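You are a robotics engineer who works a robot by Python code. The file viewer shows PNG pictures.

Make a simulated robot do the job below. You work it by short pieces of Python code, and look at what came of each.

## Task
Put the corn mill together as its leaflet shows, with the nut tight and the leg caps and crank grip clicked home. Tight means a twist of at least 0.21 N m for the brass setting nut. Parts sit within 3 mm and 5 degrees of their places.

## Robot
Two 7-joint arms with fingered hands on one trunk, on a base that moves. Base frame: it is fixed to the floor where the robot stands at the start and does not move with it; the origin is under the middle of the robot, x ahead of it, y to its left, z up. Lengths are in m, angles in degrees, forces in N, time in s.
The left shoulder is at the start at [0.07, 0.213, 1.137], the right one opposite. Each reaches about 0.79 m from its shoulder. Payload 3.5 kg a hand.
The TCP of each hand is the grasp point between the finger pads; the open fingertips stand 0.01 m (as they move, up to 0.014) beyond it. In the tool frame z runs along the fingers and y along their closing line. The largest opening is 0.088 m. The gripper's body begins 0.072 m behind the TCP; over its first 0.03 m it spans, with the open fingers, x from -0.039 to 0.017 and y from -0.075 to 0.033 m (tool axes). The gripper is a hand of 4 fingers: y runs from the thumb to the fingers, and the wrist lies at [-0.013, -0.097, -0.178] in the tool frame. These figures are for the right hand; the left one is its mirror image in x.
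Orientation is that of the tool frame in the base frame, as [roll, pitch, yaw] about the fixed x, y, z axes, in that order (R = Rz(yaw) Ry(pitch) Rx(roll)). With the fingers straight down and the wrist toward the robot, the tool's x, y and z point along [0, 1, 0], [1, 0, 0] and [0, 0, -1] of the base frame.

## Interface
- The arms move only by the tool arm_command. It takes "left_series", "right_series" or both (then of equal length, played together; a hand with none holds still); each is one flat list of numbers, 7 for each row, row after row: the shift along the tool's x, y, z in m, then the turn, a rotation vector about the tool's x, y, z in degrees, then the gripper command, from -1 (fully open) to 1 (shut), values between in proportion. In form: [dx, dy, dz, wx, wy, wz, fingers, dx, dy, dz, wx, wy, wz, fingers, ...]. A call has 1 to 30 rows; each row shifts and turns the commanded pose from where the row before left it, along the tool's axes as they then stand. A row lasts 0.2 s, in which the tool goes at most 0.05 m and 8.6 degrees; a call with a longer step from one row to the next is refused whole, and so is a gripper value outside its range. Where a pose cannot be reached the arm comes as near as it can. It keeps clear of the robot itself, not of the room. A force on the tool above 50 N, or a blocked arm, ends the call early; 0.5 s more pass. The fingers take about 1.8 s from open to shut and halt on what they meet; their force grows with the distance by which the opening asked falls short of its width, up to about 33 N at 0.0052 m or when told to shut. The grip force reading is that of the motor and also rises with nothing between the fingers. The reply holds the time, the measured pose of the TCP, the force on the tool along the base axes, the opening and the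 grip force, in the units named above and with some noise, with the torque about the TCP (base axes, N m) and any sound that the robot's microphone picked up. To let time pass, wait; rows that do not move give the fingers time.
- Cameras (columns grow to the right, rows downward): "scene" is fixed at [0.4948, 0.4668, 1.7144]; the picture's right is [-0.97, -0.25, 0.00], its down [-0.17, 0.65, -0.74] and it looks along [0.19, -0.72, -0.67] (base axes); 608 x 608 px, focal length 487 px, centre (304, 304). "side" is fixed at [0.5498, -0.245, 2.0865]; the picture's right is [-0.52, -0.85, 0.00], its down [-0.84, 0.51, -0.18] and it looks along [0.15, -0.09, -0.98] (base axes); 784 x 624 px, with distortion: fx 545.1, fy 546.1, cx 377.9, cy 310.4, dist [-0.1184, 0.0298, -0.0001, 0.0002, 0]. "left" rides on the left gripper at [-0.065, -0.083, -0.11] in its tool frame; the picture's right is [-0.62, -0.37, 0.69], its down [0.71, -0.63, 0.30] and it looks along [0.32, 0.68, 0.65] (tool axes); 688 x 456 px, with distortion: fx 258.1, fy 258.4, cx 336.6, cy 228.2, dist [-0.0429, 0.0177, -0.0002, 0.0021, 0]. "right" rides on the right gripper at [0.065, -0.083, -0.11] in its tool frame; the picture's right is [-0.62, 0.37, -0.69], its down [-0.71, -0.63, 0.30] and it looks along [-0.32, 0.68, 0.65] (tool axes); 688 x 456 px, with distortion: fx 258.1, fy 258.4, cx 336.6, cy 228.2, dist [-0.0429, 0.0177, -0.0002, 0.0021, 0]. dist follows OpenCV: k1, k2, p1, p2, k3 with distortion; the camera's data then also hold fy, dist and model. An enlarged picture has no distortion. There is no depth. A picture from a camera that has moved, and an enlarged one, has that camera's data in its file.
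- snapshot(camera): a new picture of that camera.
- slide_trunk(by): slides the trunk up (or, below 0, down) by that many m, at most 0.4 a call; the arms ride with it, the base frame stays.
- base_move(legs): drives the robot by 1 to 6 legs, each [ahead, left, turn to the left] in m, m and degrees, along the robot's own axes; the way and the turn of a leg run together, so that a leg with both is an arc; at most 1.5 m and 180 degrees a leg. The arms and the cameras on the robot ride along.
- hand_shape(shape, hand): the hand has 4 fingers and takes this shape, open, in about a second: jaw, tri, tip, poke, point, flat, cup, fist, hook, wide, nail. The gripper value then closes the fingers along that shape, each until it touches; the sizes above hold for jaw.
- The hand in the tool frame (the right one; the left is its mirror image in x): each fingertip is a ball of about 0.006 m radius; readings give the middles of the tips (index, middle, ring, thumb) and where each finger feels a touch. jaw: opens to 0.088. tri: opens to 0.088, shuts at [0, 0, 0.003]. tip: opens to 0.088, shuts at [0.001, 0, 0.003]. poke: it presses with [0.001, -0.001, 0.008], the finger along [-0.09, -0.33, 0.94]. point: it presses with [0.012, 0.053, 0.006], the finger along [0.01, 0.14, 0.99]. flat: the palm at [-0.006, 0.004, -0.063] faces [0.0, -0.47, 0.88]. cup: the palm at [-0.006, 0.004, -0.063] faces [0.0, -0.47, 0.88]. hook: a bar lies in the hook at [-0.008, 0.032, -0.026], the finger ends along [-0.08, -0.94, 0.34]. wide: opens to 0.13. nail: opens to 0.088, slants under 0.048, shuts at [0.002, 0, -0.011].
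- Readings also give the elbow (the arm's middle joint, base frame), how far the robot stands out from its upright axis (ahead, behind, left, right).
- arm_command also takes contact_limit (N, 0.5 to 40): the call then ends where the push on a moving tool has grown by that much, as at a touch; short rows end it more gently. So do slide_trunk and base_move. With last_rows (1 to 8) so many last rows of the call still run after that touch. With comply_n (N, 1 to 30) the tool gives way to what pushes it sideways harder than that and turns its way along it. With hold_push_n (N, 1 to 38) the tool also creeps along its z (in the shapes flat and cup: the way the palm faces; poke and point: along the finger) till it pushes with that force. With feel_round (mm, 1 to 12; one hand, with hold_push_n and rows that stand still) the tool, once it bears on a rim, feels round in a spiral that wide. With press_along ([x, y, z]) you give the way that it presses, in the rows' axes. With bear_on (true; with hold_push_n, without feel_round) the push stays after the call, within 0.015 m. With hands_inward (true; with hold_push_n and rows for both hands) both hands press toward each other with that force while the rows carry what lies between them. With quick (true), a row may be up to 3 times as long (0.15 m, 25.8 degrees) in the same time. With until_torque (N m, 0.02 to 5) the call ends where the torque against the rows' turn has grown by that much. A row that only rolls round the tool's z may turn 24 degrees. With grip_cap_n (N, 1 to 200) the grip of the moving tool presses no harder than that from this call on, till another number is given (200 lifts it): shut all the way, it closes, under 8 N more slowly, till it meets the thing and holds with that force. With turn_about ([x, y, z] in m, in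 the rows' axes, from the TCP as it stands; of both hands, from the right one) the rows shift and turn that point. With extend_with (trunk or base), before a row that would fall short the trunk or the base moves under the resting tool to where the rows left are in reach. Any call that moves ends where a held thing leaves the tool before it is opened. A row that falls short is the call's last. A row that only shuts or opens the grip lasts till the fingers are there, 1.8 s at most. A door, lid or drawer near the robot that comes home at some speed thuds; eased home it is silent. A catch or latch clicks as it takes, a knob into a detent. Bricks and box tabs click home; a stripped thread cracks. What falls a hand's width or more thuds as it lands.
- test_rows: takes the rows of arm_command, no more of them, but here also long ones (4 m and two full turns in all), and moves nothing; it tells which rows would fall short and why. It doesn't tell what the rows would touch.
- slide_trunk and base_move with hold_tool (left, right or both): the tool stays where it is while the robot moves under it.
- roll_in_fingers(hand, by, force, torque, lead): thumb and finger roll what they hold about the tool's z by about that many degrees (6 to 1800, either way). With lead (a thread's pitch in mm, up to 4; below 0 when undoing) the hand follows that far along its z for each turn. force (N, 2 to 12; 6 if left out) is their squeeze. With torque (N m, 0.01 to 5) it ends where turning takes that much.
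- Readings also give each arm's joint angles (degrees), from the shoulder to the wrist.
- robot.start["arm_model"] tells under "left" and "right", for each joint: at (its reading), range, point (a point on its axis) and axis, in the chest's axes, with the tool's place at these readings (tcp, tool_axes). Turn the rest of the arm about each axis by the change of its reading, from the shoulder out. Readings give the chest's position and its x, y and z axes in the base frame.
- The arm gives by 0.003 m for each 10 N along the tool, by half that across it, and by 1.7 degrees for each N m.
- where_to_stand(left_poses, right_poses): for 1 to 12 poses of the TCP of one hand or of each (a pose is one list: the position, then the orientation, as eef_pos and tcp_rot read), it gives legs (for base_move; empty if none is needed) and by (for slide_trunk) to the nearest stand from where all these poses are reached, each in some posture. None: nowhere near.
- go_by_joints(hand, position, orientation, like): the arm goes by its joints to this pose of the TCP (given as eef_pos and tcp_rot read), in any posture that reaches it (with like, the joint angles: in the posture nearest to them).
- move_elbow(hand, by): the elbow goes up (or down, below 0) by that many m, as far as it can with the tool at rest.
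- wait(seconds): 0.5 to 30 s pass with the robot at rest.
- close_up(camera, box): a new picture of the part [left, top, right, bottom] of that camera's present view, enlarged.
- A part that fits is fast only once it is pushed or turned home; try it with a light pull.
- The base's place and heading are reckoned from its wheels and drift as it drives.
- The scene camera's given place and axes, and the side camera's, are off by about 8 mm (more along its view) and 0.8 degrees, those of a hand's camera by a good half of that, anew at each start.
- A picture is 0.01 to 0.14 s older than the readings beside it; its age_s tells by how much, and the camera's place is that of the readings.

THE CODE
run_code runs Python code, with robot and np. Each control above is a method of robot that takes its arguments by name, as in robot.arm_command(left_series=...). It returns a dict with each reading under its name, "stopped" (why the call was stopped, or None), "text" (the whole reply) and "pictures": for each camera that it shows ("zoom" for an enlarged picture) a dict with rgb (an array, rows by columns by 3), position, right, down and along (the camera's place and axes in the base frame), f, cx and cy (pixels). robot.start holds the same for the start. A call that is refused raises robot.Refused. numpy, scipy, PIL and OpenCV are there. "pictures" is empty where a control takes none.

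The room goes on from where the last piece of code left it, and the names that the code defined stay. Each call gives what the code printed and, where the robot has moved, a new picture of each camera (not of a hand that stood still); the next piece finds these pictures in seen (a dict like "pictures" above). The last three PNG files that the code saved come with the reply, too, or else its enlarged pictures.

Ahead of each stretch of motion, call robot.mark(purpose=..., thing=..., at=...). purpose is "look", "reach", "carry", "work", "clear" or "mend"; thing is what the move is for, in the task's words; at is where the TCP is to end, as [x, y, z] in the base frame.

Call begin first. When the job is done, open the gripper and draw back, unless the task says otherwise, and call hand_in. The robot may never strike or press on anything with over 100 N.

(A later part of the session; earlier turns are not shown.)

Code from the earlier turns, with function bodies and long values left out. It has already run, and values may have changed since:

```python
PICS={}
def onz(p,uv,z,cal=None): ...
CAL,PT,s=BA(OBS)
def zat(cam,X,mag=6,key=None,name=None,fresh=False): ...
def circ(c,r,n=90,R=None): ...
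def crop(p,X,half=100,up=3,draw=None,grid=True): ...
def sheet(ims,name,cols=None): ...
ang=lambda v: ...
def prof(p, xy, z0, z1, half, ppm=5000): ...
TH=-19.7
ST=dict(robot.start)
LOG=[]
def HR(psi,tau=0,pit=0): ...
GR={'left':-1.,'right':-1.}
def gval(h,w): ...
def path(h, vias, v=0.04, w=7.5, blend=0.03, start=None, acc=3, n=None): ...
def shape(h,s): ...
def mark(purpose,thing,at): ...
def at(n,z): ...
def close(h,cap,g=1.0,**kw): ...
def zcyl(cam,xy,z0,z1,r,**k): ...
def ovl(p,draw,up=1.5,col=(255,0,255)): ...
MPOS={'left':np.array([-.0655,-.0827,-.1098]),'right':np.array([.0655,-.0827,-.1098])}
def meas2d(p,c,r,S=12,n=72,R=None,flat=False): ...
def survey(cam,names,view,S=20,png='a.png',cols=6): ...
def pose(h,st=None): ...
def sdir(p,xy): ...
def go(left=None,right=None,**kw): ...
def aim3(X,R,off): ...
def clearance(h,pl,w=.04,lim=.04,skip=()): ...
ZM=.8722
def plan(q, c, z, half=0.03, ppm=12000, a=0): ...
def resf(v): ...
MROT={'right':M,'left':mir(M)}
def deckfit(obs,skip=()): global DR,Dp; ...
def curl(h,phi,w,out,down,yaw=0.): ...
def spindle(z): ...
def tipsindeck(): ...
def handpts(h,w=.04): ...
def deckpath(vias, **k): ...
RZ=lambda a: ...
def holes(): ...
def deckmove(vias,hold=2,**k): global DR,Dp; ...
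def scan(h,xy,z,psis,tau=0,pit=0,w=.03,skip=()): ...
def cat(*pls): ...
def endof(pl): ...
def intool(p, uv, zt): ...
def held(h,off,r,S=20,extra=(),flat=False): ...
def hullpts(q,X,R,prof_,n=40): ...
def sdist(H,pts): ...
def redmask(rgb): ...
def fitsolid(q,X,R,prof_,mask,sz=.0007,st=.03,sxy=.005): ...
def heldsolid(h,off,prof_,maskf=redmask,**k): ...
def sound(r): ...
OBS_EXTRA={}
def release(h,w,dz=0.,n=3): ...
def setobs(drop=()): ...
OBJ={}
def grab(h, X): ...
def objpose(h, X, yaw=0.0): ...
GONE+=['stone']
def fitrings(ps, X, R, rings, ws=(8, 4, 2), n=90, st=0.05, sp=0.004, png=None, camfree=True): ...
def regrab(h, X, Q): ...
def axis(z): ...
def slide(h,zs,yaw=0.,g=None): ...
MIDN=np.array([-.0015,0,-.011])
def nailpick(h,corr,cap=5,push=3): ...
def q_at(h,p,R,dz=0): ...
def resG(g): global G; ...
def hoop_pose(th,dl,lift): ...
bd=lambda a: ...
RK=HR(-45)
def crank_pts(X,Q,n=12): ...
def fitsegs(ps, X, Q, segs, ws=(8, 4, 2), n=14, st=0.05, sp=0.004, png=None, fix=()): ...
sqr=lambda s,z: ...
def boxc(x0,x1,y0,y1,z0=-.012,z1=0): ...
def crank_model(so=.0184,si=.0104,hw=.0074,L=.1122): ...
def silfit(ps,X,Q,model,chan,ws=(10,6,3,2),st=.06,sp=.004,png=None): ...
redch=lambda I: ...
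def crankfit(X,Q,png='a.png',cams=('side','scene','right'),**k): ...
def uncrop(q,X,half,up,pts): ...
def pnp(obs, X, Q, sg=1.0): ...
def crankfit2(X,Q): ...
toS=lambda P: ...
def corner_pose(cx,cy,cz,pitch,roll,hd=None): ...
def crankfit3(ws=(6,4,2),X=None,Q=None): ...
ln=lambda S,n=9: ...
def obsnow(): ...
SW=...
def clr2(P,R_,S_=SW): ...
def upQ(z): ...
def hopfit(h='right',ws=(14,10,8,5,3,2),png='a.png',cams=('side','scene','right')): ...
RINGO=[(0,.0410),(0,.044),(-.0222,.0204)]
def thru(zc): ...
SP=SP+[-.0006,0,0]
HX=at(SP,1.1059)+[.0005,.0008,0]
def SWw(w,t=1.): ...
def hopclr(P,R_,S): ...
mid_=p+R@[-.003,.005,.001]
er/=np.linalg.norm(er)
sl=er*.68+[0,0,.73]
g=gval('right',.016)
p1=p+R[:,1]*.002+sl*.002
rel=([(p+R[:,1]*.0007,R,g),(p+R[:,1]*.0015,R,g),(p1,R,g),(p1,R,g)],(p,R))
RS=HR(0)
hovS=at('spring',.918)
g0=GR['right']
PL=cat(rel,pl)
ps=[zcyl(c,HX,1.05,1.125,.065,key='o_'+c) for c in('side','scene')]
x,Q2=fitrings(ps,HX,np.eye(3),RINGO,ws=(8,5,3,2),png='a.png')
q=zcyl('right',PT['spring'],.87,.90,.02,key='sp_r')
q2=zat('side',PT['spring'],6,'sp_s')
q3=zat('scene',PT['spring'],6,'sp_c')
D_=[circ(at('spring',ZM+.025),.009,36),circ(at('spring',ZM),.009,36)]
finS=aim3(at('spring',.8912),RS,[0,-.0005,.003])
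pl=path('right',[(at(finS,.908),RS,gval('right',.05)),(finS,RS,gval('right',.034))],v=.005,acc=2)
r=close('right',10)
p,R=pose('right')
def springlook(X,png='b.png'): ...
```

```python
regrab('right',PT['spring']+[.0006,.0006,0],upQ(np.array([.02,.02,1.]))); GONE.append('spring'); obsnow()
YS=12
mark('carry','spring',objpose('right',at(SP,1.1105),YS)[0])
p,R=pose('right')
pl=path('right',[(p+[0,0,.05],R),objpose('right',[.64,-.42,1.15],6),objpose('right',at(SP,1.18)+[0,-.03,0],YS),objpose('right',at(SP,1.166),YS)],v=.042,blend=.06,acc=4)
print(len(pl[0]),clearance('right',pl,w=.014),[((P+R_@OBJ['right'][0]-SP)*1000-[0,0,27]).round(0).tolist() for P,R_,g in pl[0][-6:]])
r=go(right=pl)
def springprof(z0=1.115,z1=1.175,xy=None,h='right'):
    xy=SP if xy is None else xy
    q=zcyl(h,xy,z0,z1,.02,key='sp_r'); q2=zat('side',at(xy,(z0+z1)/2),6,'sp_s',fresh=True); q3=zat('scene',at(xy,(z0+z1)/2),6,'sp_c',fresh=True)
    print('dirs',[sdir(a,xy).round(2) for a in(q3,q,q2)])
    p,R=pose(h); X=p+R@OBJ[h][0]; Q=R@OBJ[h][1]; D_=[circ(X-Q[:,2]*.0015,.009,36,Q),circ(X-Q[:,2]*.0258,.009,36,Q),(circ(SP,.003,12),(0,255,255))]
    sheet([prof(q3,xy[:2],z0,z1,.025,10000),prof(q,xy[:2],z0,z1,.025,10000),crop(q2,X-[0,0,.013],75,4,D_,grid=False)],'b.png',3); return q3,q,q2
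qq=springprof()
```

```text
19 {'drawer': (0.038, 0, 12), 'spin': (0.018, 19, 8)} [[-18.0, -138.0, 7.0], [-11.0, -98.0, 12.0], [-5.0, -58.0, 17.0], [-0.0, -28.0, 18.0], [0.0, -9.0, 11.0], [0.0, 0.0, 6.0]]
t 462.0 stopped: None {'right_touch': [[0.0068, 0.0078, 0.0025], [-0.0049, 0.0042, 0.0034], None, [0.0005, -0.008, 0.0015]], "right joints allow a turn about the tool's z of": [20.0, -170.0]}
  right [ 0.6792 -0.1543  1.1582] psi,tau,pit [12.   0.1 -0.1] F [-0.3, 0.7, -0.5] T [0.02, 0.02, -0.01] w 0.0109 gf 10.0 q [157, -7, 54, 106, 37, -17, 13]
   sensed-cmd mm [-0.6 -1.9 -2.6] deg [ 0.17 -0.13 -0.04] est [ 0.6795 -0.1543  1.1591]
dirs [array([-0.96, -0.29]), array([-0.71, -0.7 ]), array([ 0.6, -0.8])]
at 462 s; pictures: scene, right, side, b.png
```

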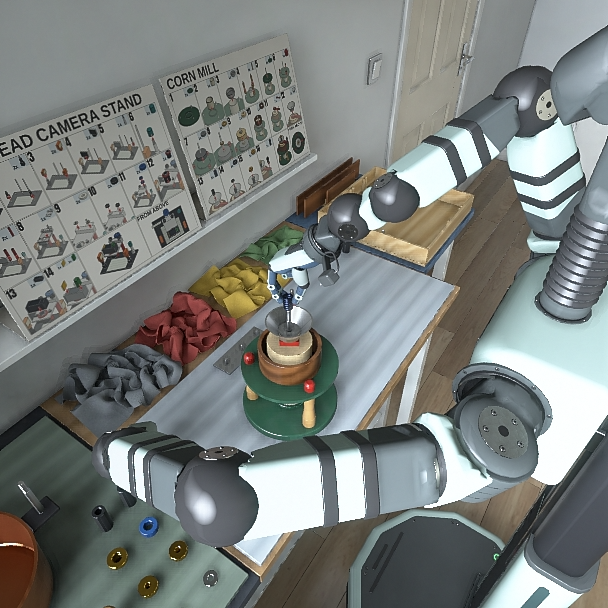

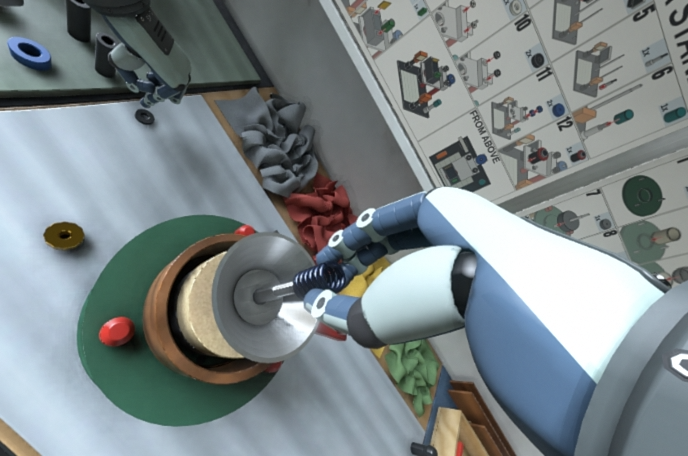

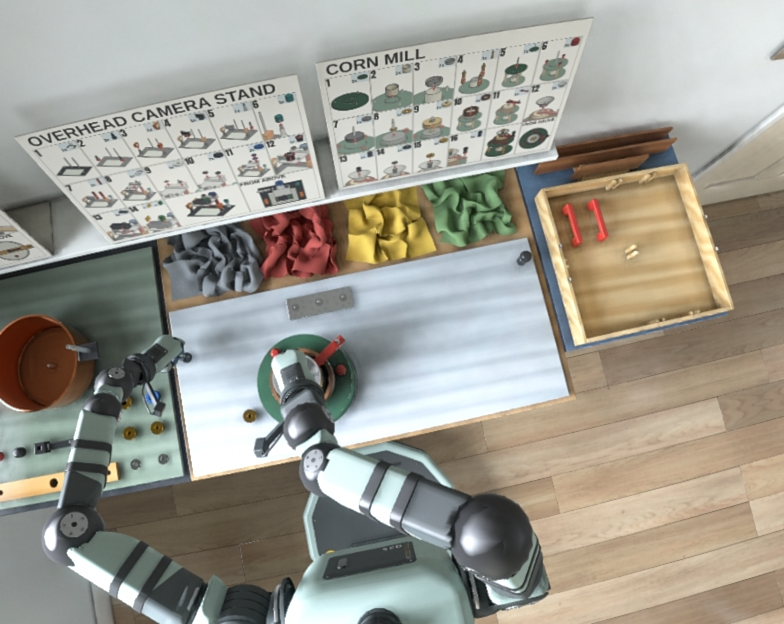

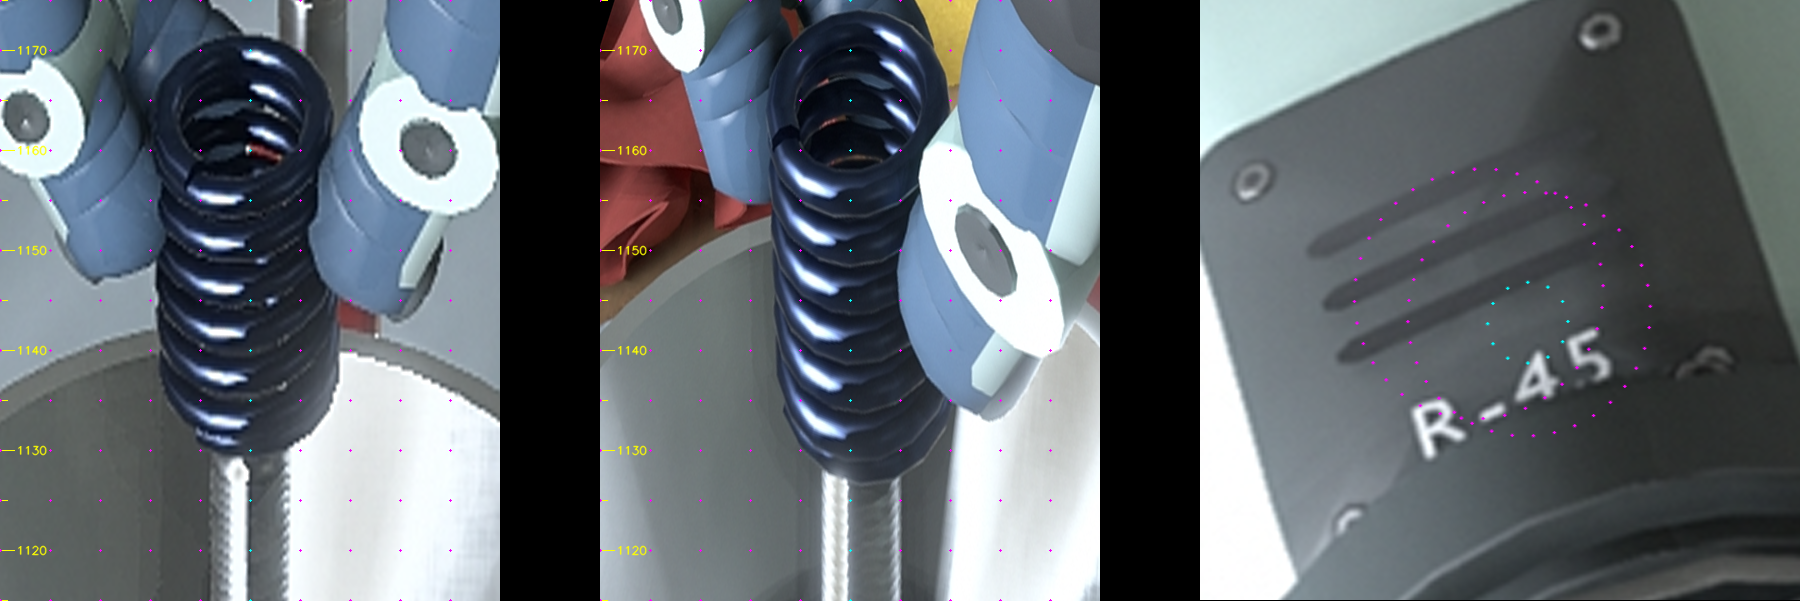

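```python
p,R=pose('right'); X=p+R@OBJ['right'][0]; print(X, axis(X[2]), axis(1.11))
off=X-axis(X[2])
zs=[1.161,1.158,1.154,1.149,1.144,1.139,1.134,1.129,1.124,1.120,1.116,1.113,1.111,1.1095,1.108]
rows=[]
for z in zs:
    Xt=axis(z)+off*np.clip((z-1.11)/(X[2]-1.11),0,1)*1.0
    rows.append((Xt-R@OBJ['right'][0],R,1.))
mark('carry','spring',rows[-3][0])
r=go(right=(rows,(p,R)),contact_limit=2.5)
print(r['text'][:600])
p,R=pose('right'); print('top est',p+R@OBJ['right'][0])
```

```text
[ 0.6794 -0.1533  1.1646] [ 0.6797 -0.1522  1.1646] [ 0.6798 -0.1523  1.11  ]
t 465.5 stopped: None {'right_touch': [[0.0074, 0.0077, 0.0027], [-0.0052, 0.0052, 0.0033], None, [0.0017, -0.0088, 0.0025]], "right joints allow a turn about the tool's z of": [10.0, -180.0]}
  right [ 0.6792 -0.1525  1.1041] psi,tau,pit [12.   0.1 -0.1] F [-0.6, -2.3, 0.7] T [0.01, 0.0, 0.02] w 0.011 gf 9.9 q [152, -10, 52, 109, 36, -8, 17]
   sensed-cmd mm [-0.3  0.6  1. ] deg [ 0.1  -0.1  -0.07] est [ 0.6798 -0.1531  1.1028]
t: 465.5
left_eef_pos: [0.8814, 0.0652, 0.9063]
left_tcp_rot: [-179.8, -0.2, 25.4]
left_wrist_force: [0.2, -0.4, -0.2]
left_wrist_torque: [-0.03, 0.0, 0.02]
left_width: 0.0
left_finger_force: 0.0
left_shape: poke
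left_fingertips: [[-0.0023, -0.0031, 0.0013], [0.0083, -0.0026, -0.0391], [0.021, -0.0068, -0.0458], [-0.0052, -0.0028, -0.0339]]
left_joint angles: [109.0, 52.6, 34.7, 77.4, 13.3, -26.4, -93.2]
left_elbow: [0.629, 0.253, 1.2586]
right_eef_pos: [0.6792, -0.1525, 1.1041]
right_tcp_rot: [179.9, -0.1, 82.3]
right_wrist_force: [-0.6, -2.3, 0.7]
right_wrist_torque: [0.01, 0.0, 0.02]
right_
top est [ 0.6797 -0.1521  1.1083]
at 465 s; pictures: scene, right, side
```

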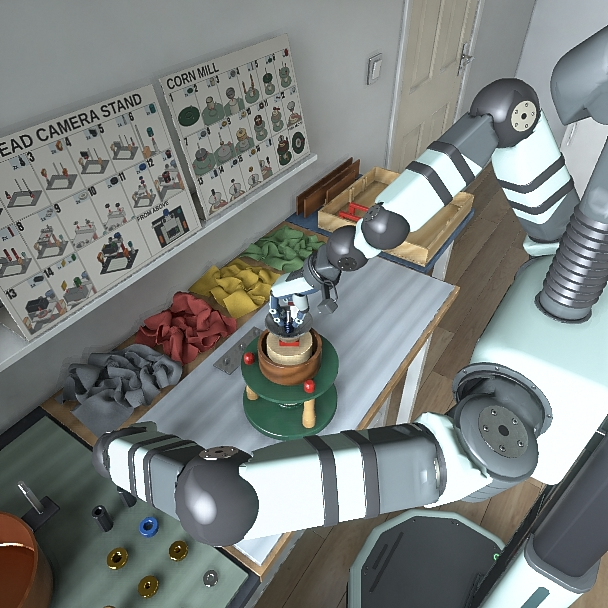

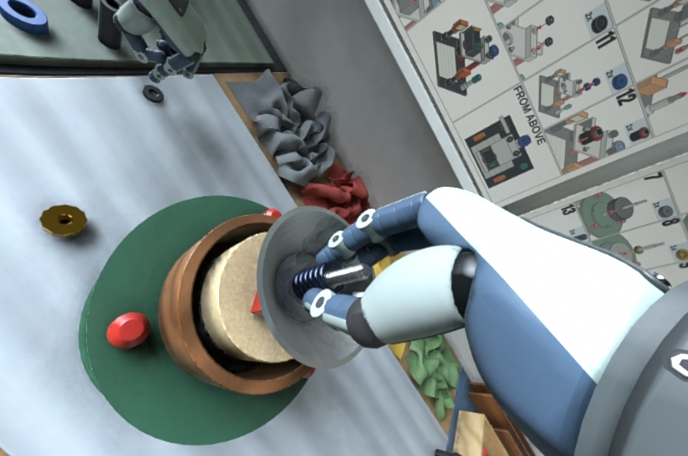

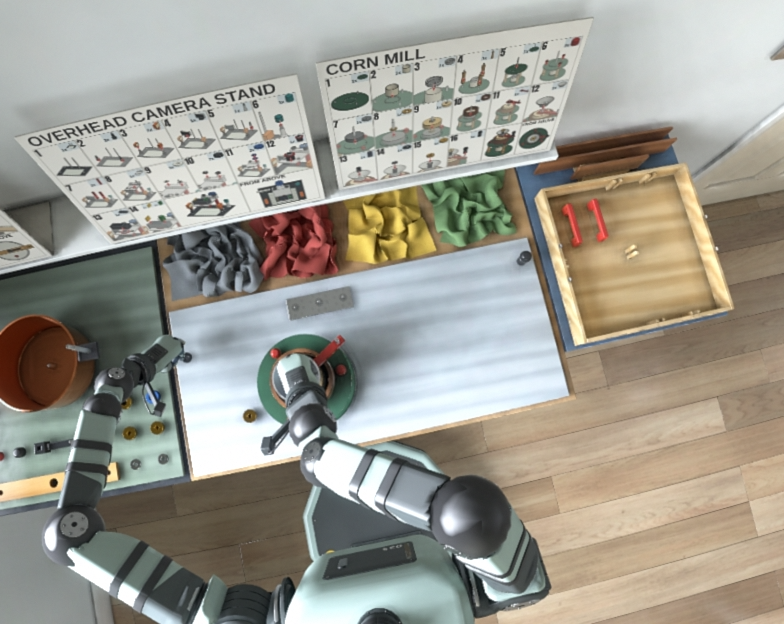

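```python
q=zcyl('right',SP,1.07,1.14,.03,key='sp_r'); q3=zat('scene',at(SP,1.105),6,'sp_c',fresh=True)
sheet([prof(q3,SP[:2],1.07,1.14,.035,9000),prof(q,SP[:2],1.07,1.14,.035,9000)],'b.png',2)
```

```text
at 465 s; pictures: b.png
```

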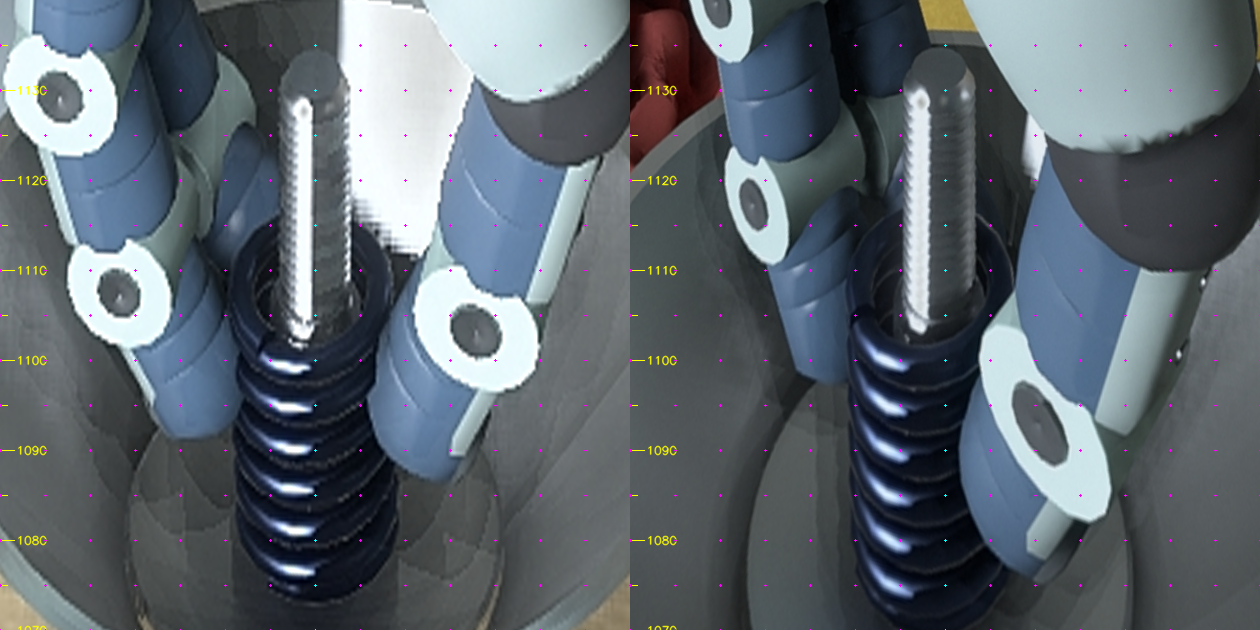

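```python
a=robot.close_up(camera='side',box=[325,25,600,190])['pictures']['zoom']
from PIL import Image
Image.fromarray(a['rgb']).save('a.png')
b=robot.close_up(camera='side',box=[325,130,470,195])['pictures']['zoom']
Image.fromarray(b['rgb']).save('b.png')
c=robot.close_up(camera='side',box=[440,90,575,175])['pictures']['zoom']
Image.fromarray(c['rgb']).save('c.png'); print(a['rgb'].shape,b['rgb'].shape)
```

```text
(630, 784, 3) (630, 784, 3)
at 465 s; pictures: a.png, b.png, c.png
```

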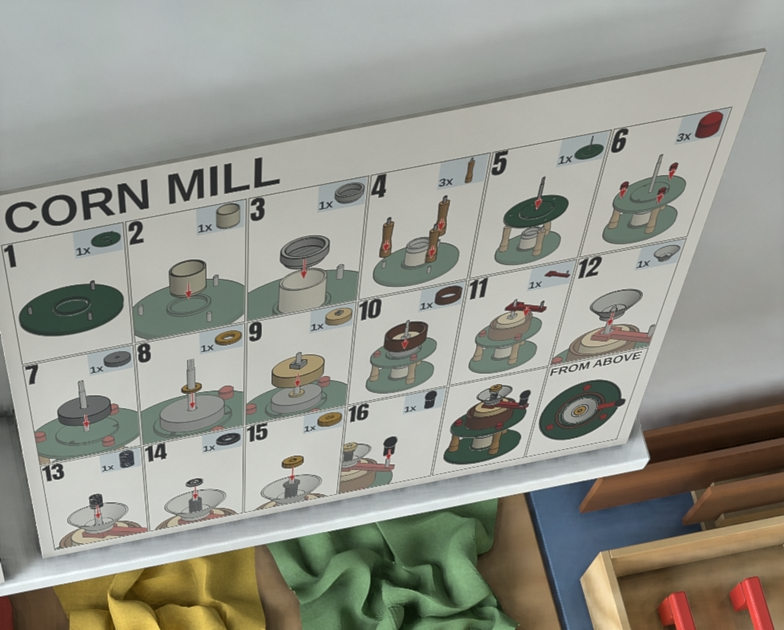

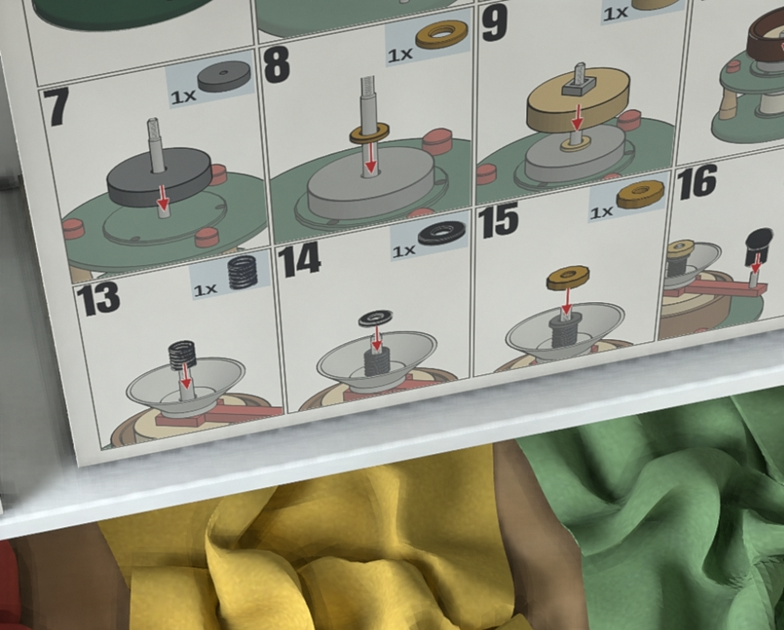

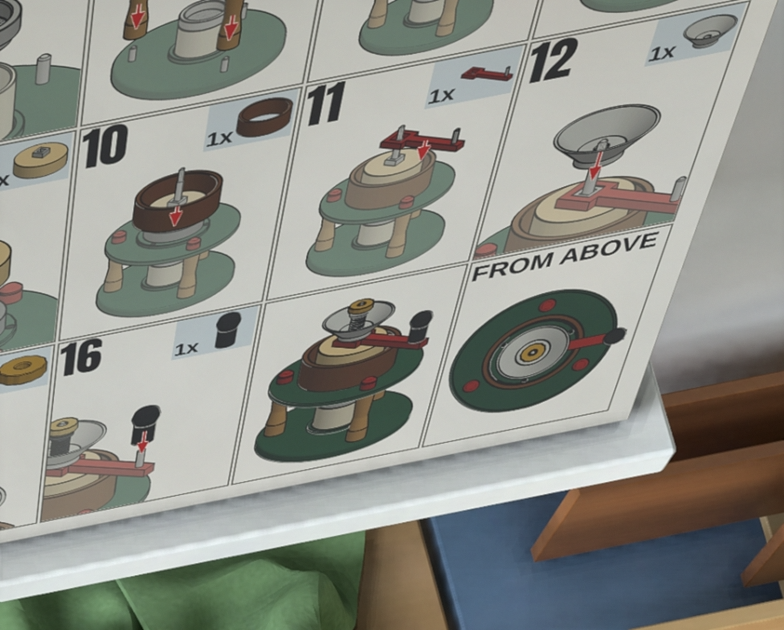

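```python
print(OBS_EXTRA, GONE)
for psi in (0,15,30,45,60):
    print(psi,'wait',q_at('right',[0.624,-0.327,1.15],HR(psi)),'grip',q_at('right',[0.667,-0.711,0.915],HR(psi)),'pin',q_at('right',[0.7027,-0.251,1.13],HR(psi)))
```

```text
{'stack': (array([ 0.6803, -0.1522]), 0.0425, 1.058), 'drawer90': (array([ 0.7568, -0.749 ]), 0.035, 0.925), 'drawer91': (array([ 0.7669, -0.7207]), 0.035, 0.925), 'drawer92': (array([ 0.7771, -0.6925]), 0.035, 0.925), 'drawer93': (array([ 0.7872, -0.6642]), 0.035, 0.925), 'drawer94': (array([ 0.7973, -0.636 ]), 0.035, 0.925), 'drawer95': (array([ 0.8074, -0.6077]), 0.035, 0.925), 'drawer96': (array([ 0.8175, -0.5795]), 0.035, 0.925), 'drawer97': (array([ 0.8276, -0.5512]), 0.035, 0.925), 'drawer98': (array([ 0.8377, -0.523 ]), 0.035, 0.925), 'drawer99': (array([ 0.8478, -0.4948]), 0.035, 0.925), 'drawer910': (array([ 0.858 , -0.4665]), 0.035, 0.925), 'drawer911': (array([ 0.8681, -0.4383]), 0.035, 0.925), 'drawer912': (array([ 0.8782, -0.41  ]), 0.035, 0.925), 'drawer913': (array([ 0.8883, -0.3818]), 0.035, 0.925), 'drawer914': (array([ 0.8984, -0.3535]), 0.035, 0.925), 'drawer915': (array([ 0.9085, -0.3253]), 0.035, 0.925), 'drawer916': (array([ 0.9186, -0.2971]), 0.035, 0.925), 'drawer917': (array([ 0.9287, -0.2688]), 0.035, 0.925), 'drawer918': (array([ 0.9389, -0.2406]), 0.035, 0.925), 'drawer919': (array([ 0.949 , -0.2123]), 0.035, 0.925), 'drawer920': (array([ 0.9591, -0.1841]), 0.035, 0.925), 'drawer921': (array([ 0.9692, -0.1558]), 0.035, 0.925), 'drawer922': (array([ 0.9793, -0.1276]), 0.035, 0.925), 'drawer923': (array([ 0.9894, -0.0993]), 0.035, 0.925), 'drawer924': (array([ 0.9995, -0.0711]), 0.035, 0.925), 'drawer925': (array([ 1.0096, -0.0429]), 0.035, 0.925), 'drawer926': (array([ 1.0198, -0.0146]), 0.035, 0.925), 'drawer927':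 (array([1.0299, 0.0136]), 0.035, 0.925), 'drawer928': (array([1.04  , 0.0419]), 0.035, 0.925), 'sq': (array([ 0.6793, -0.153 ]), 0.026, 1.0695), 'hoopm': (array([ 0.68  , -0.1526]), 0.061, 1.046), 'pin': (array([ 0.7025, -0.2509]), 0.004, 1.098), 'bar0': (array([ 0.6862, -0.1821]), 0.009, 1.0695), 'bar1': (array([ 0.6899, -0.1977]), 0.009, 1.0695), 'bar2': (array([ 0.6936, -0.2133]), 0.009, 1.0695), 'bar3': (array([ 0.6973, -0.2289]), 0.009, 1.0695), 'bar4': (array([ 0.701 , -0.2444]), 0.009, 1.0695), 'bar5': (array([ 0.7046, -0.26  ]), 0.009, 1.0695), 'hopm': (array([ 0.6797, -0.1522]), 0.044, 1.106)} ['cup', 'base', 'cap1', 'cap2', 'cap3', 'stone', 'runner', 'hoop', 'crank', 'hopper', 'spring']
0 wait [163, 15, 39, 125, 39, -9, 7] grip [108, 39, 11, 59, -2, -17, -40] pin [152, -3, 43, 106, 38, -12, 14]
15 wait [163, 22, 36, 125, 31, -9, -11] grip [102, 41, 15, 49, -9, -29, -52] pin [151, 3, 41, 108, 30, -10, -2]
30 wait [161, 27, 33, 123, 24, -12, -28] grip [91, 41, 25, 31, -15, -47, -61] pin [149, 9, 39, 108, 21, -11, -19]
45 wait [159, 31, 31, 120, 18, -19, -44] grip None pin [147, 13, 37, 105, 13, -17, -34]
60 wait [157, 32, 29, 115, 12, -29, -59] grip None pin [144, 15, 36, 101, 6, -25, -48]
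at 465 s; pictures: none, as the robot has not moved
```

```python
p,R=pose('right'); WR=np.array([0.605,-0.31,1.14]); RW=HR(42)
mark('clear','spring',WR)
g=gval('right',.029)
r=go(right=release('right',.029,0,3))
p,R=pose('right')
pl=path('right',[(p+[0,0,.062],R,g),(WR+[0,0,.0],RW,gval('right',.04))],v=.035,blend=.02)
print([np.round(a[0],3).tolist() for a in pl[0]])
r=go(right=pl)
mark('reach','black washer',[.8793,.063,.876])
shape('left','nail')
```

```text
t 467.2 stopped: None {'right_mean force': [-0.12, -0.3, 0.44], "right joints allow a turn about the tool's z of": [10.0, -180.0]}
  right [ 0.6794 -0.1521  1.104 ] psi,tau,pit [12.   0.1 -0.1] F [-0.6, -0.1, -0.3] T [0.01, 0.01, 0.01] w 0.0291 gf 0.0 q [152, -10, 52, 109, 36, -8, 17]
   sensed-cmd mm [-0.   0.8  0.6] deg [ 0.07 -0.07 -0.05] est [ 0.6798 -0.1529  1.103 ]
[[0.68, -0.153, 1.114], [0.68, -0.153, 1.136], [0.675, -0.163, 1.162], [0.661, -0.192, 1.159], [0.647, -0.222, 1.154], [0.633, -0.251, 1.149], [0.619, -0.281, 1.145], [0.61, -0.3, 1.142], [0.605, -0.31, 1.14]]
t 469.4 stopped: None {"right joints allow a turn about the tool's z of": [120.0, -170.0]}
  right [ 0.6048 -0.3088  1.1403] psi,tau,pit [42.   0.  -0.2] F [-0.8, -0.2, -0.4] T [0.0, 0.04, -0.03] w 0.039 gf 0.1 q [161, 31, 34, 127, 22, -13, -38]
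   sensed-cmd mm [-0.4  0.4 -0. ] deg [ 0.08 -0.2  -0.04] est [ 0.6048 -0.3098  1.14  ]
left nail 0.0783 [[0.0002, 0.0466, 0.0029], [0.0083, -0.0026, -0.0391], [0.021, -0.0068, -0.0458], [0.0, -0.0475, 0.0028]] None
at 471 s; pictures: scene, right, left, side
```

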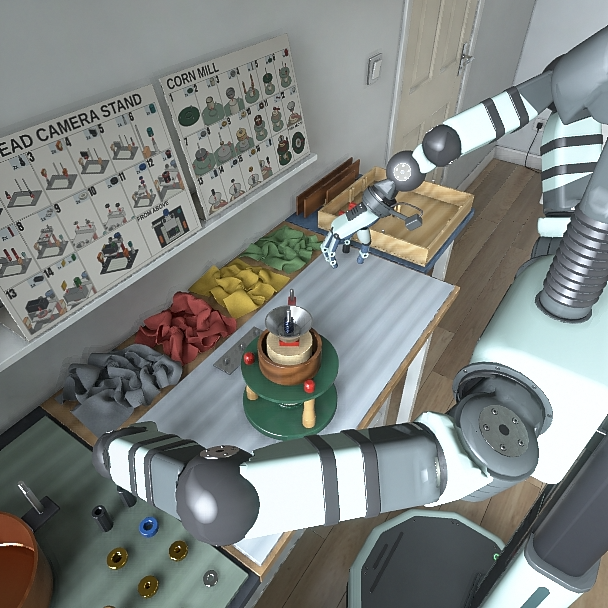

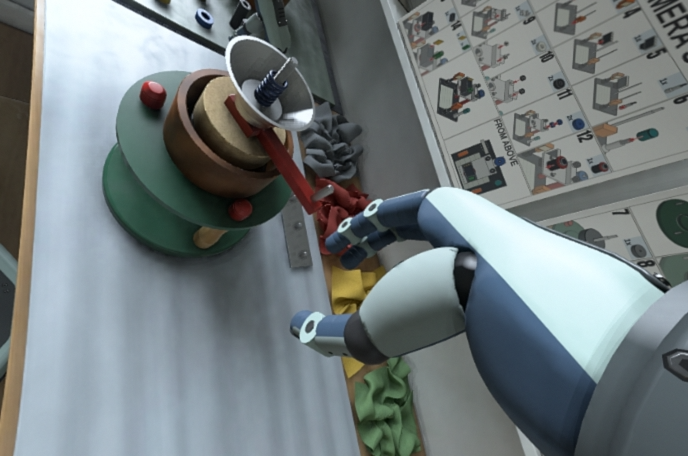

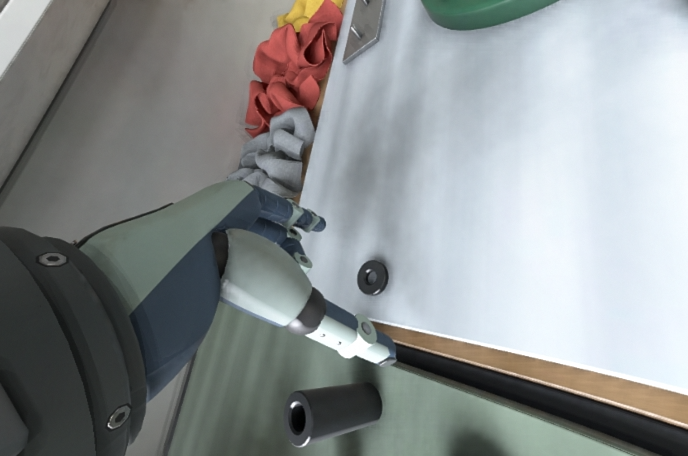

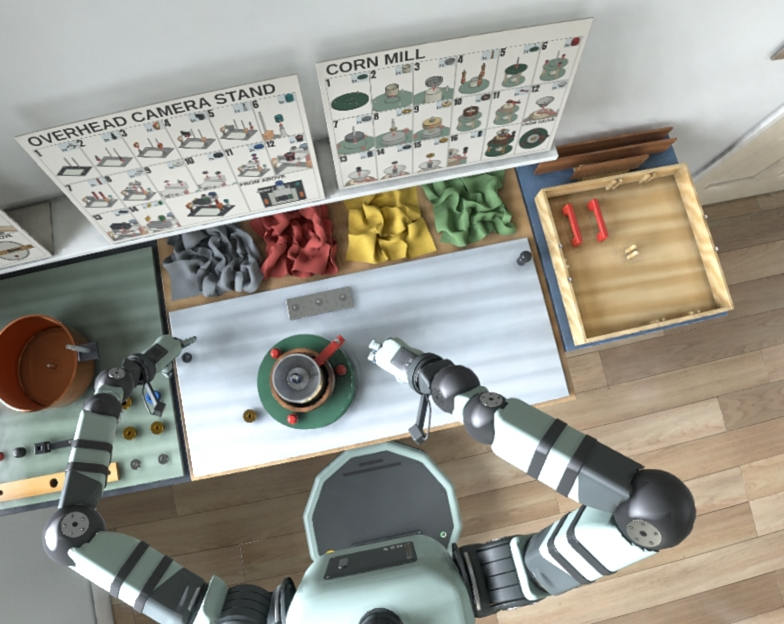

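```python
o=survey('left',['kwashO'],'kw2',png=None); k,uv=o['kwashO']; XL=onz(PICS[k],uv,PT['kwashO'][2]); print('left',XL,(XL-PT['kwashO'])*1000)
o2=survey('side',['kwashO'],'kw2s',png=None); k2,uv2=o2['kwashO']; XS=onz(PICS[k2],uv2,PT['kwashO'][2]); print('side',XS,(XS-PT['kwashO'])*1000)
q=zcyl('right',SP,1.07,1.14,.045,key='sp_r'); q3=zat('scene',at(SP,1.105),6,'sp_c',fresh=True)
sheet([prof(q3,SP[:2],1.06,1.14,.035,7000),prof(q,SP[:2],1.06,1.14,.035,7000),plan(PICS[k],XL[:2],PT['kwashO'][2],.02,14000,-TH)],'b.png',3)
print(sdir(q,SP),sdir(q3,SP)); print(pose('left')[0], ST['left_eef_pos'], MIDN)
```

```text
left [0.8806 0.0615 0.8762] [ 1.2785 -1.5147  0.    ]
side [0.8795 0.063  0.8762] [0.1391 0.0376 0.    ]
[ 0.5883 -0.8087] [-0.9575 -0.2883]
[0.8798 0.0634 0.9053] [0.8814, 0.0651, 0.9063] [-0.0015  0.     -0.011 ]
at 471 s; pictures: b.png
```

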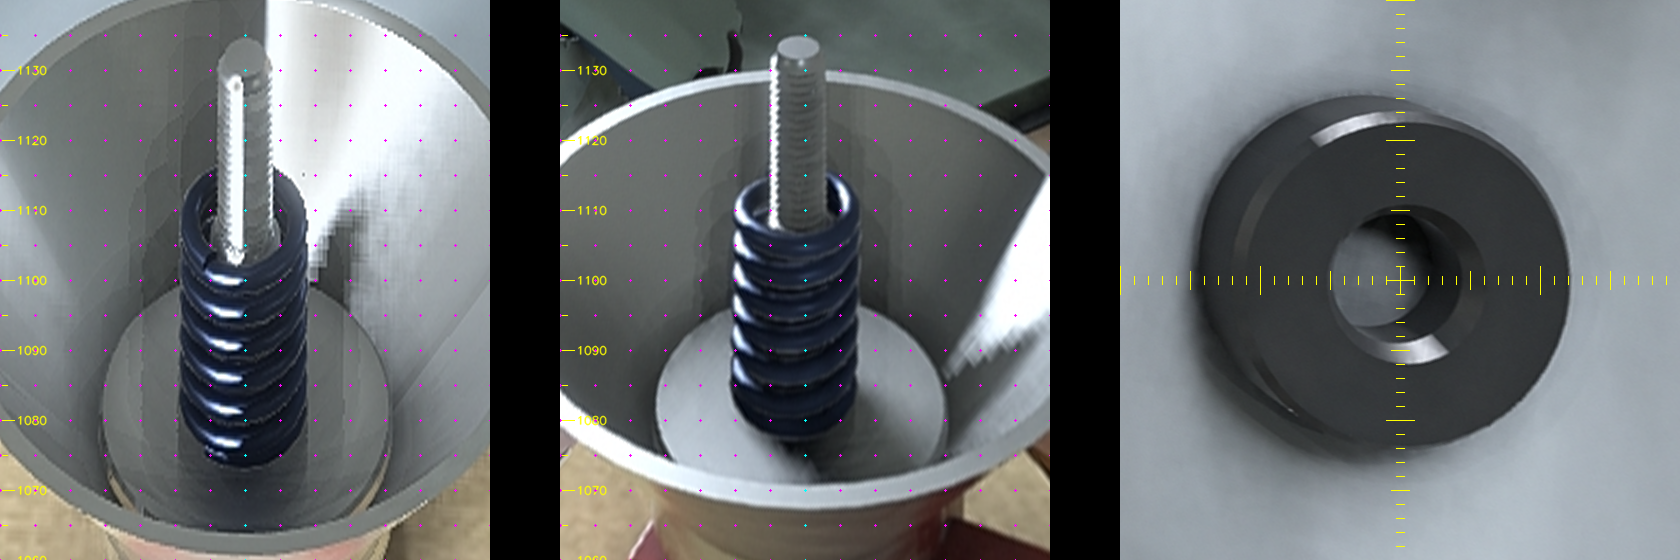

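```python
import re
for i,t in enumerate(LOG):
    if 'left_shape: nail' in t:
        g_=lambda k:(re.search(k+r': (.*)',t) or [0,''])[1]
        print(i,g_('t'),g_('left_eef_pos'),g_('left_tcp_rot'),g_('left_wrist_force'),g_('left_width'),g_('left_finger_force'),g_('left_fingertips')[:28],g_('left_fingertips')[-28:],g_('left_touch'))
print(MROT['left'],MPOS['left'],CAL['left'])
```

```text
118 309.6 [0.8488, -0.1466, 0.9258] [-179.9, 24.9, 28.1] [0.5, 0.4, 0.4] 0.0875 0.0 [[-0.0011, 0.0489, 0.0022],  , [0.0004, -0.0499, 0.0006]] 
119 311.5 [0.8488, -0.1467, 0.9257] [-179.8, 24.9, 28.1] [0.4, -0.2, -0.7] 0.0373 0.0 [[-0.0008, 0.0247, -0.0105], [-0.0025, -0.0252, -0.0115]] 
120 313.1 [0.8487, -0.1462, 0.8748] [-179.8, 24.9, 28.6] [0.1, -0.8, 0.5] 0.0375 0.1 [[-0.0005, 0.0249, -0.0111], [-0.0004, -0.0257, -0.0115]] 
121 313.6 [0.8465, -0.1443, 0.8732] [-179.8, 24.9, 28.6] [-0.2, -0.7, -0.1] 0.0375 0.0 [[-0.0005, 0.0249, -0.0111], [-0.0004, -0.0257, -0.0115]] 
122 314.6 [0.8468, -0.1466, 0.8676] [-179.8, 24.9, 28.6] [-0.1, -0.8, 1.0] 0.0376 0.1 [[-0.0005, 0.0249, -0.0111], [-0.0004, -0.0257, -0.0115]] [[0.0027, 0.021, -0.0049], -, -, [0.003, -0.0208, -0.0049]]
123 315.5 [0.8468, -0.1459, 0.8684] [-179.7, 24.9, 28.6] [0.3, 1.6, 3.6] 0.026 0.0 [[-0.0017, 0.0166, -0.0103], [-0.0017, -0.0211, -0.0117]] [-, -, -, [0.0017, -0.0223, -0.0055]]
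124 316.8 [0.8466, -0.1461, 0.8686] [-179.8, 24.9, 28.6] [-0.3, 0.9, 3.2] 0.0197 2.7 [[-0.002, 0.0148, -0.0098],  [-0.0023, -0.0182, -0.0122]] [[-0.0016, 0.0106, -0.0074], -, -, [0.0004, -0.0128, -0.0074]]
125 318.2 [0.846, -0.1455, 0.8919] [-179.8, 24.9, 28.6] [-1.0, -0.3, -0.8] 0.0184 2.3 [[-0.0016, 0.014, -0.0096],  [-0.0034, -0.0182, -0.0109]] [[0.0006, 0.0097, -0.0074], -, -, [0.0004, -0.0143, -0.0049]]
126 322.1 [0.6761, -0.1538, 1.134] [-179.8, 25.1, 25.5] [-0.6, 0.1, -0.5] 0.0184 2.8 [[-0.0016, 0.014, -0.0096],  [-0.0034, -0.0182, -0.0109]] [[-0.0004, 0.0116, -0.0077], -, -, [0.0022, -0.0128, -0.0057]]
127 324.2 [0.6792, -0.155, 1.106] [-179.7, 25.2, 28.5] [-0.3, -0.1, 1.3] 0.0184 3.2 [[-0.0016, 0.014, -0.0096],  [-0.0034, -0.0182, -0.0109]] [[-0.0005, 0.0105, -0.0072], -, -, [0.0011, -0.0132, -0.0051]]
128 328.9 [0.6778, -0.1545, 1.0227] [-179.7, 25.1, 28.2] [-0.4, -1.4, -0.6] 0.0186 3.0 [[-0.0016, 0.014, -0.0096],  , [-0.001, -0.018, -0.0106]] [[0.0016, 0.0106, -0.0059], -, -, [0.0012, -0.0129, -0.0047]]
129 333.5 [0.809, -0.0072, 0.9557] [179.7, 31.0, 39.9] [-0.3, -0.2, -0.3] 0.0875 0.2 [[-0.0003, 0.0492, 0.002], [  [-0.0002, -0.0497, 0.0012]] 
130 335.1 [0.8092, -0.0073, 0.9556] [179.7, 31.0, 39.9] [-0.8, -0.3, 0.4] 0.0875 0.2 [[-0.0003, 0.0492, 0.002], [  [-0.0002, -0.0497, 0.0012]] 
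131 336.6 [0.8091, -0.0076, 0.9557] [179.7, 31.0, 39.9] [0.7, -1.1, -0.6] 0.0875 0.1 [[-0.0003, 0.0492, 0.002], [  [-0.0002, -0.0497, 0.0012]] 
132 337.3 [0.8093, -0.0071, 0.9554] [179.7, 31.0, 39.9] [0.2, -2.2, -0.2] 0.0875 0.0 [[-0.0003, 0.0492, 0.002], [  [-0.0002, -0.0497, 0.0012]] 
133 339.2 [0.8094, -0.0076, 0.9555] [179.7, 31.0, 39.9] [0.5, 0.7, -0.4] 0.0875 0.1 [[-0.0003, 0.0492, 0.002], [  [-0.0002, -0.0497, 0.0012]] 
134 343.5 [0.8088, -0.0058, 0.9553] [179.7, 31.0, 39.9] [-0.4, -0.2, 0.3] 0.0875 0.0 [[-0.0003, 0.0492, 0.002], [  [-0.0002, -0.0497, 0.0012]] 
135 345.7 [0.8088, -0.0056, 0.9552] [179.7, 31.0, 39.9] [-0.6, 0.3, 0.2] 0.0875 0.1 [[-0.0003, 0.0492, 0.002], [  [-0.0002, -0.0497, 0.0012]] 
136 350.6 [0.8085, -0.0057, 0.9552] [179.6, 31.0, 39.9] [-0.1, 0.3, 0.6] 0.0875 0.1 [[-0.0003, 0.0492, 0.002], [  [-0.0002, -0.0497, 0.0012]] 
137 358.3 [0.8079, -0.0059, 0.9548] [179.6, 31.0, 39.9] [-0.1, -0.1, -0.2] 0.0875 0.0 [[-0.0003, 0.0492, 0.002], [  [-0.0002, -0.0497, 0.0012]] 
190 470.3 [0.8814, 0.0651, 0.9063] [-179.8, -0.2, 25.4] [-0.4, -0.7, 0.6] 0.0783 0.0 [[0.0002, 0.0466, 0.0029], [ 58], [0.0, -0.0475, 0.0028]] 
[[-0.6181  0.7165  0.3234]
 [-0.3697 -0.628   0.6848]
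 [ 0.6937  0.3037  0.6531]] [-0.0655 -0.0827 -0.1098] [ 0.0023  0.0038 -0.0075  0.0091 -0.0009 -0.0011]
at 471 s; pictures: none, as the robot has not moved
```

```python
def picpose(q):
    h=q['cam']; U,_,Vt=np.linalg.svd(np.array([q['right'],q['down'],q['along']]).T); Rc=U@Vt
    Rt=Rc@MROT[h].T; return np.array(q['position'])-Rt@MPOS[h],Rt
pp,Rp=picpose(PICS[k]); XW=XL+[.0005,-.0003,0]; rel=XW-pp; print(pp,rel*1000)
p,R=pose('left'); Xt=p+rel; Xt=.5*Xt+.5*np.array([.8803,.0628,.8762]); print(Xt)
tgt=aim3(at(Xt,ZM+.006+.005),RK,MIDN); print(tgt)
g=gval('left',.036)
pl=path('left',[((p+tgt)/2+[0,0,.006],RK,g),(tgt,RK,g)],v=.006,n=8,acc=2)
print([(np.round(a[0],4).tolist(),round(a[2],2)) for a in pl[0]])
mark('reach','black washer',tgt-[0,0,.005])
r=go(left=pl)
print(r['left_fingertips'])
```

```text
[0.88   0.0636 0.9065] [  1.073   -2.4342 -30.3588]
[0.8806 0.0619 0.8756]
[0.8819 0.0625 0.8722]
[([0.88, 0.0633, 0.903], -0.74), ([0.8805, 0.0631, 0.8983], -0.21), ([0.8809, 0.0629, 0.8935], 0.18), ([0.8811, 0.0628, 0.8888], 0.18), ([0.8814, 0.0627, 0.8841], 0.18), ([0.8816, 0.0626, 0.8793], 0.18), ([0.8818, 0.0625, 0.8746], 0.18), ([0.8819, 0.0625, 0.8722], 0.18)]
t 472.7 stopped: None {"left joints allow a turn about the tool's z of": [50.0, -140.0]}
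  left [0.8827 0.0637 0.8728] psi,tau,pit [-44.9   0.2   0.2] F [0.2, 0.5, 0.3] T [0.03, -0.02, 0.01] w 0.0377 gf 0.1 q [102, 51, 36, 73, 9, -26, -93]
   sensed-cmd mm [0.7 0.8 0.7] deg [ 0.21 -0.02  0.14] est [0.8821 0.0627 0.8724]
[[-0.0013, 0.0235, -0.0111], [0.0083, -0.0026, -0.0391], [0.021, -0.0068, -0.0458], [-0.0016, -0.0263, -0.0121]]
at 473 s; pictures: scene, left, side
```

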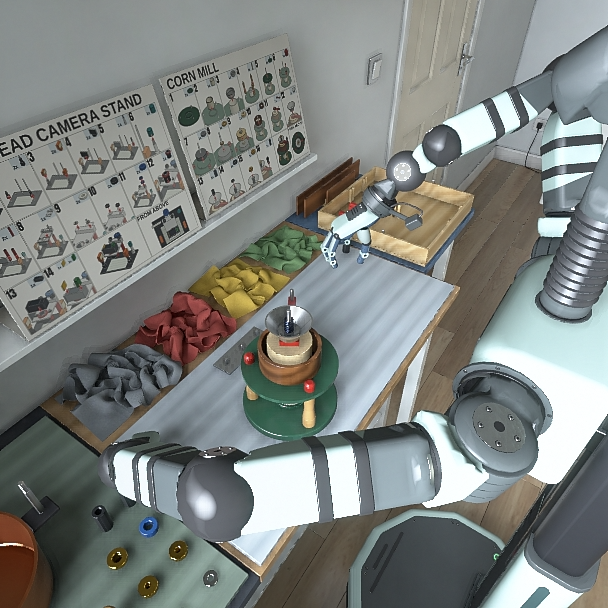

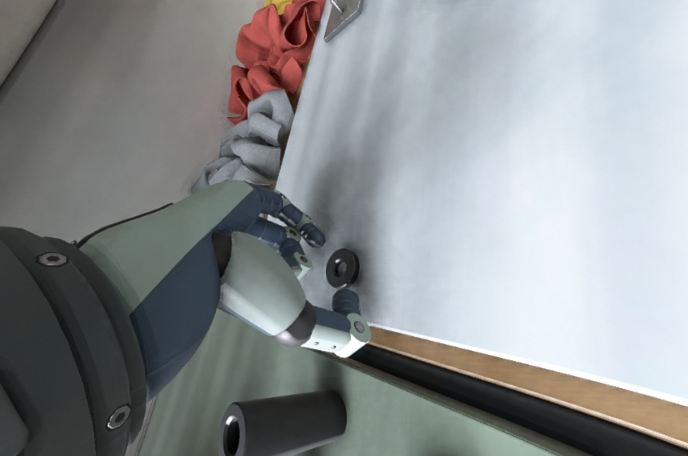

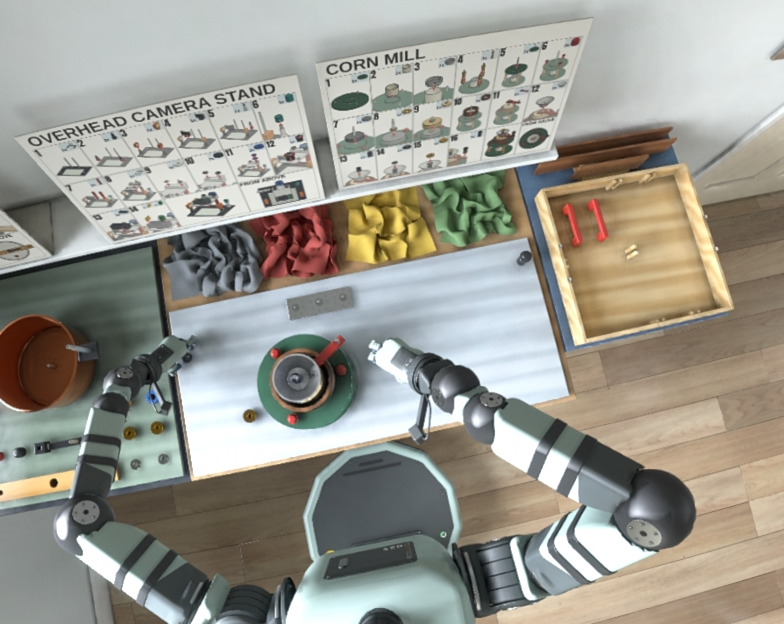

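```python
def tipcheck(h,X,rad,key,zt=None):
    q=zat(h,X,5,key,fresh=True); uv,qq,sc=meas2d(q,X,rad,60,flat=False); XL=onz(q,uv,X[2]); pp,Rp=picpose(q); T=np.array(ST[h+'_fingertips'])
    mid=(T[0]+T[3])/2; rel=Rp.T@(XL-pp); print('seen',XL,'in tool',(rel*1000).round(1),'tips mid',(mid*1000).round(1))
    D_=[circ(XL,rad,36),(np.array([pp+Rp@T[0],pp+Rp@T[3],pp+Rp@mid]),(255,0,0))]
    sheet([crop(q,XL,200,2,D_,grid=False),plan(q,XL[:2],X[2],.03,12000,-TH)],'b.png',2); return q,XL,rel,mid
q,XL,rel,mid=tipcheck('left',np.array([.8806,.0619,.8762]),.012,'kw3')
```

```text
seen [0.881  0.062  0.8762] in tool [-1.8  0.1 -3.1] tips mid [ -1.4  -1.4 -11.6]
at 473 s; pictures: b.png
```

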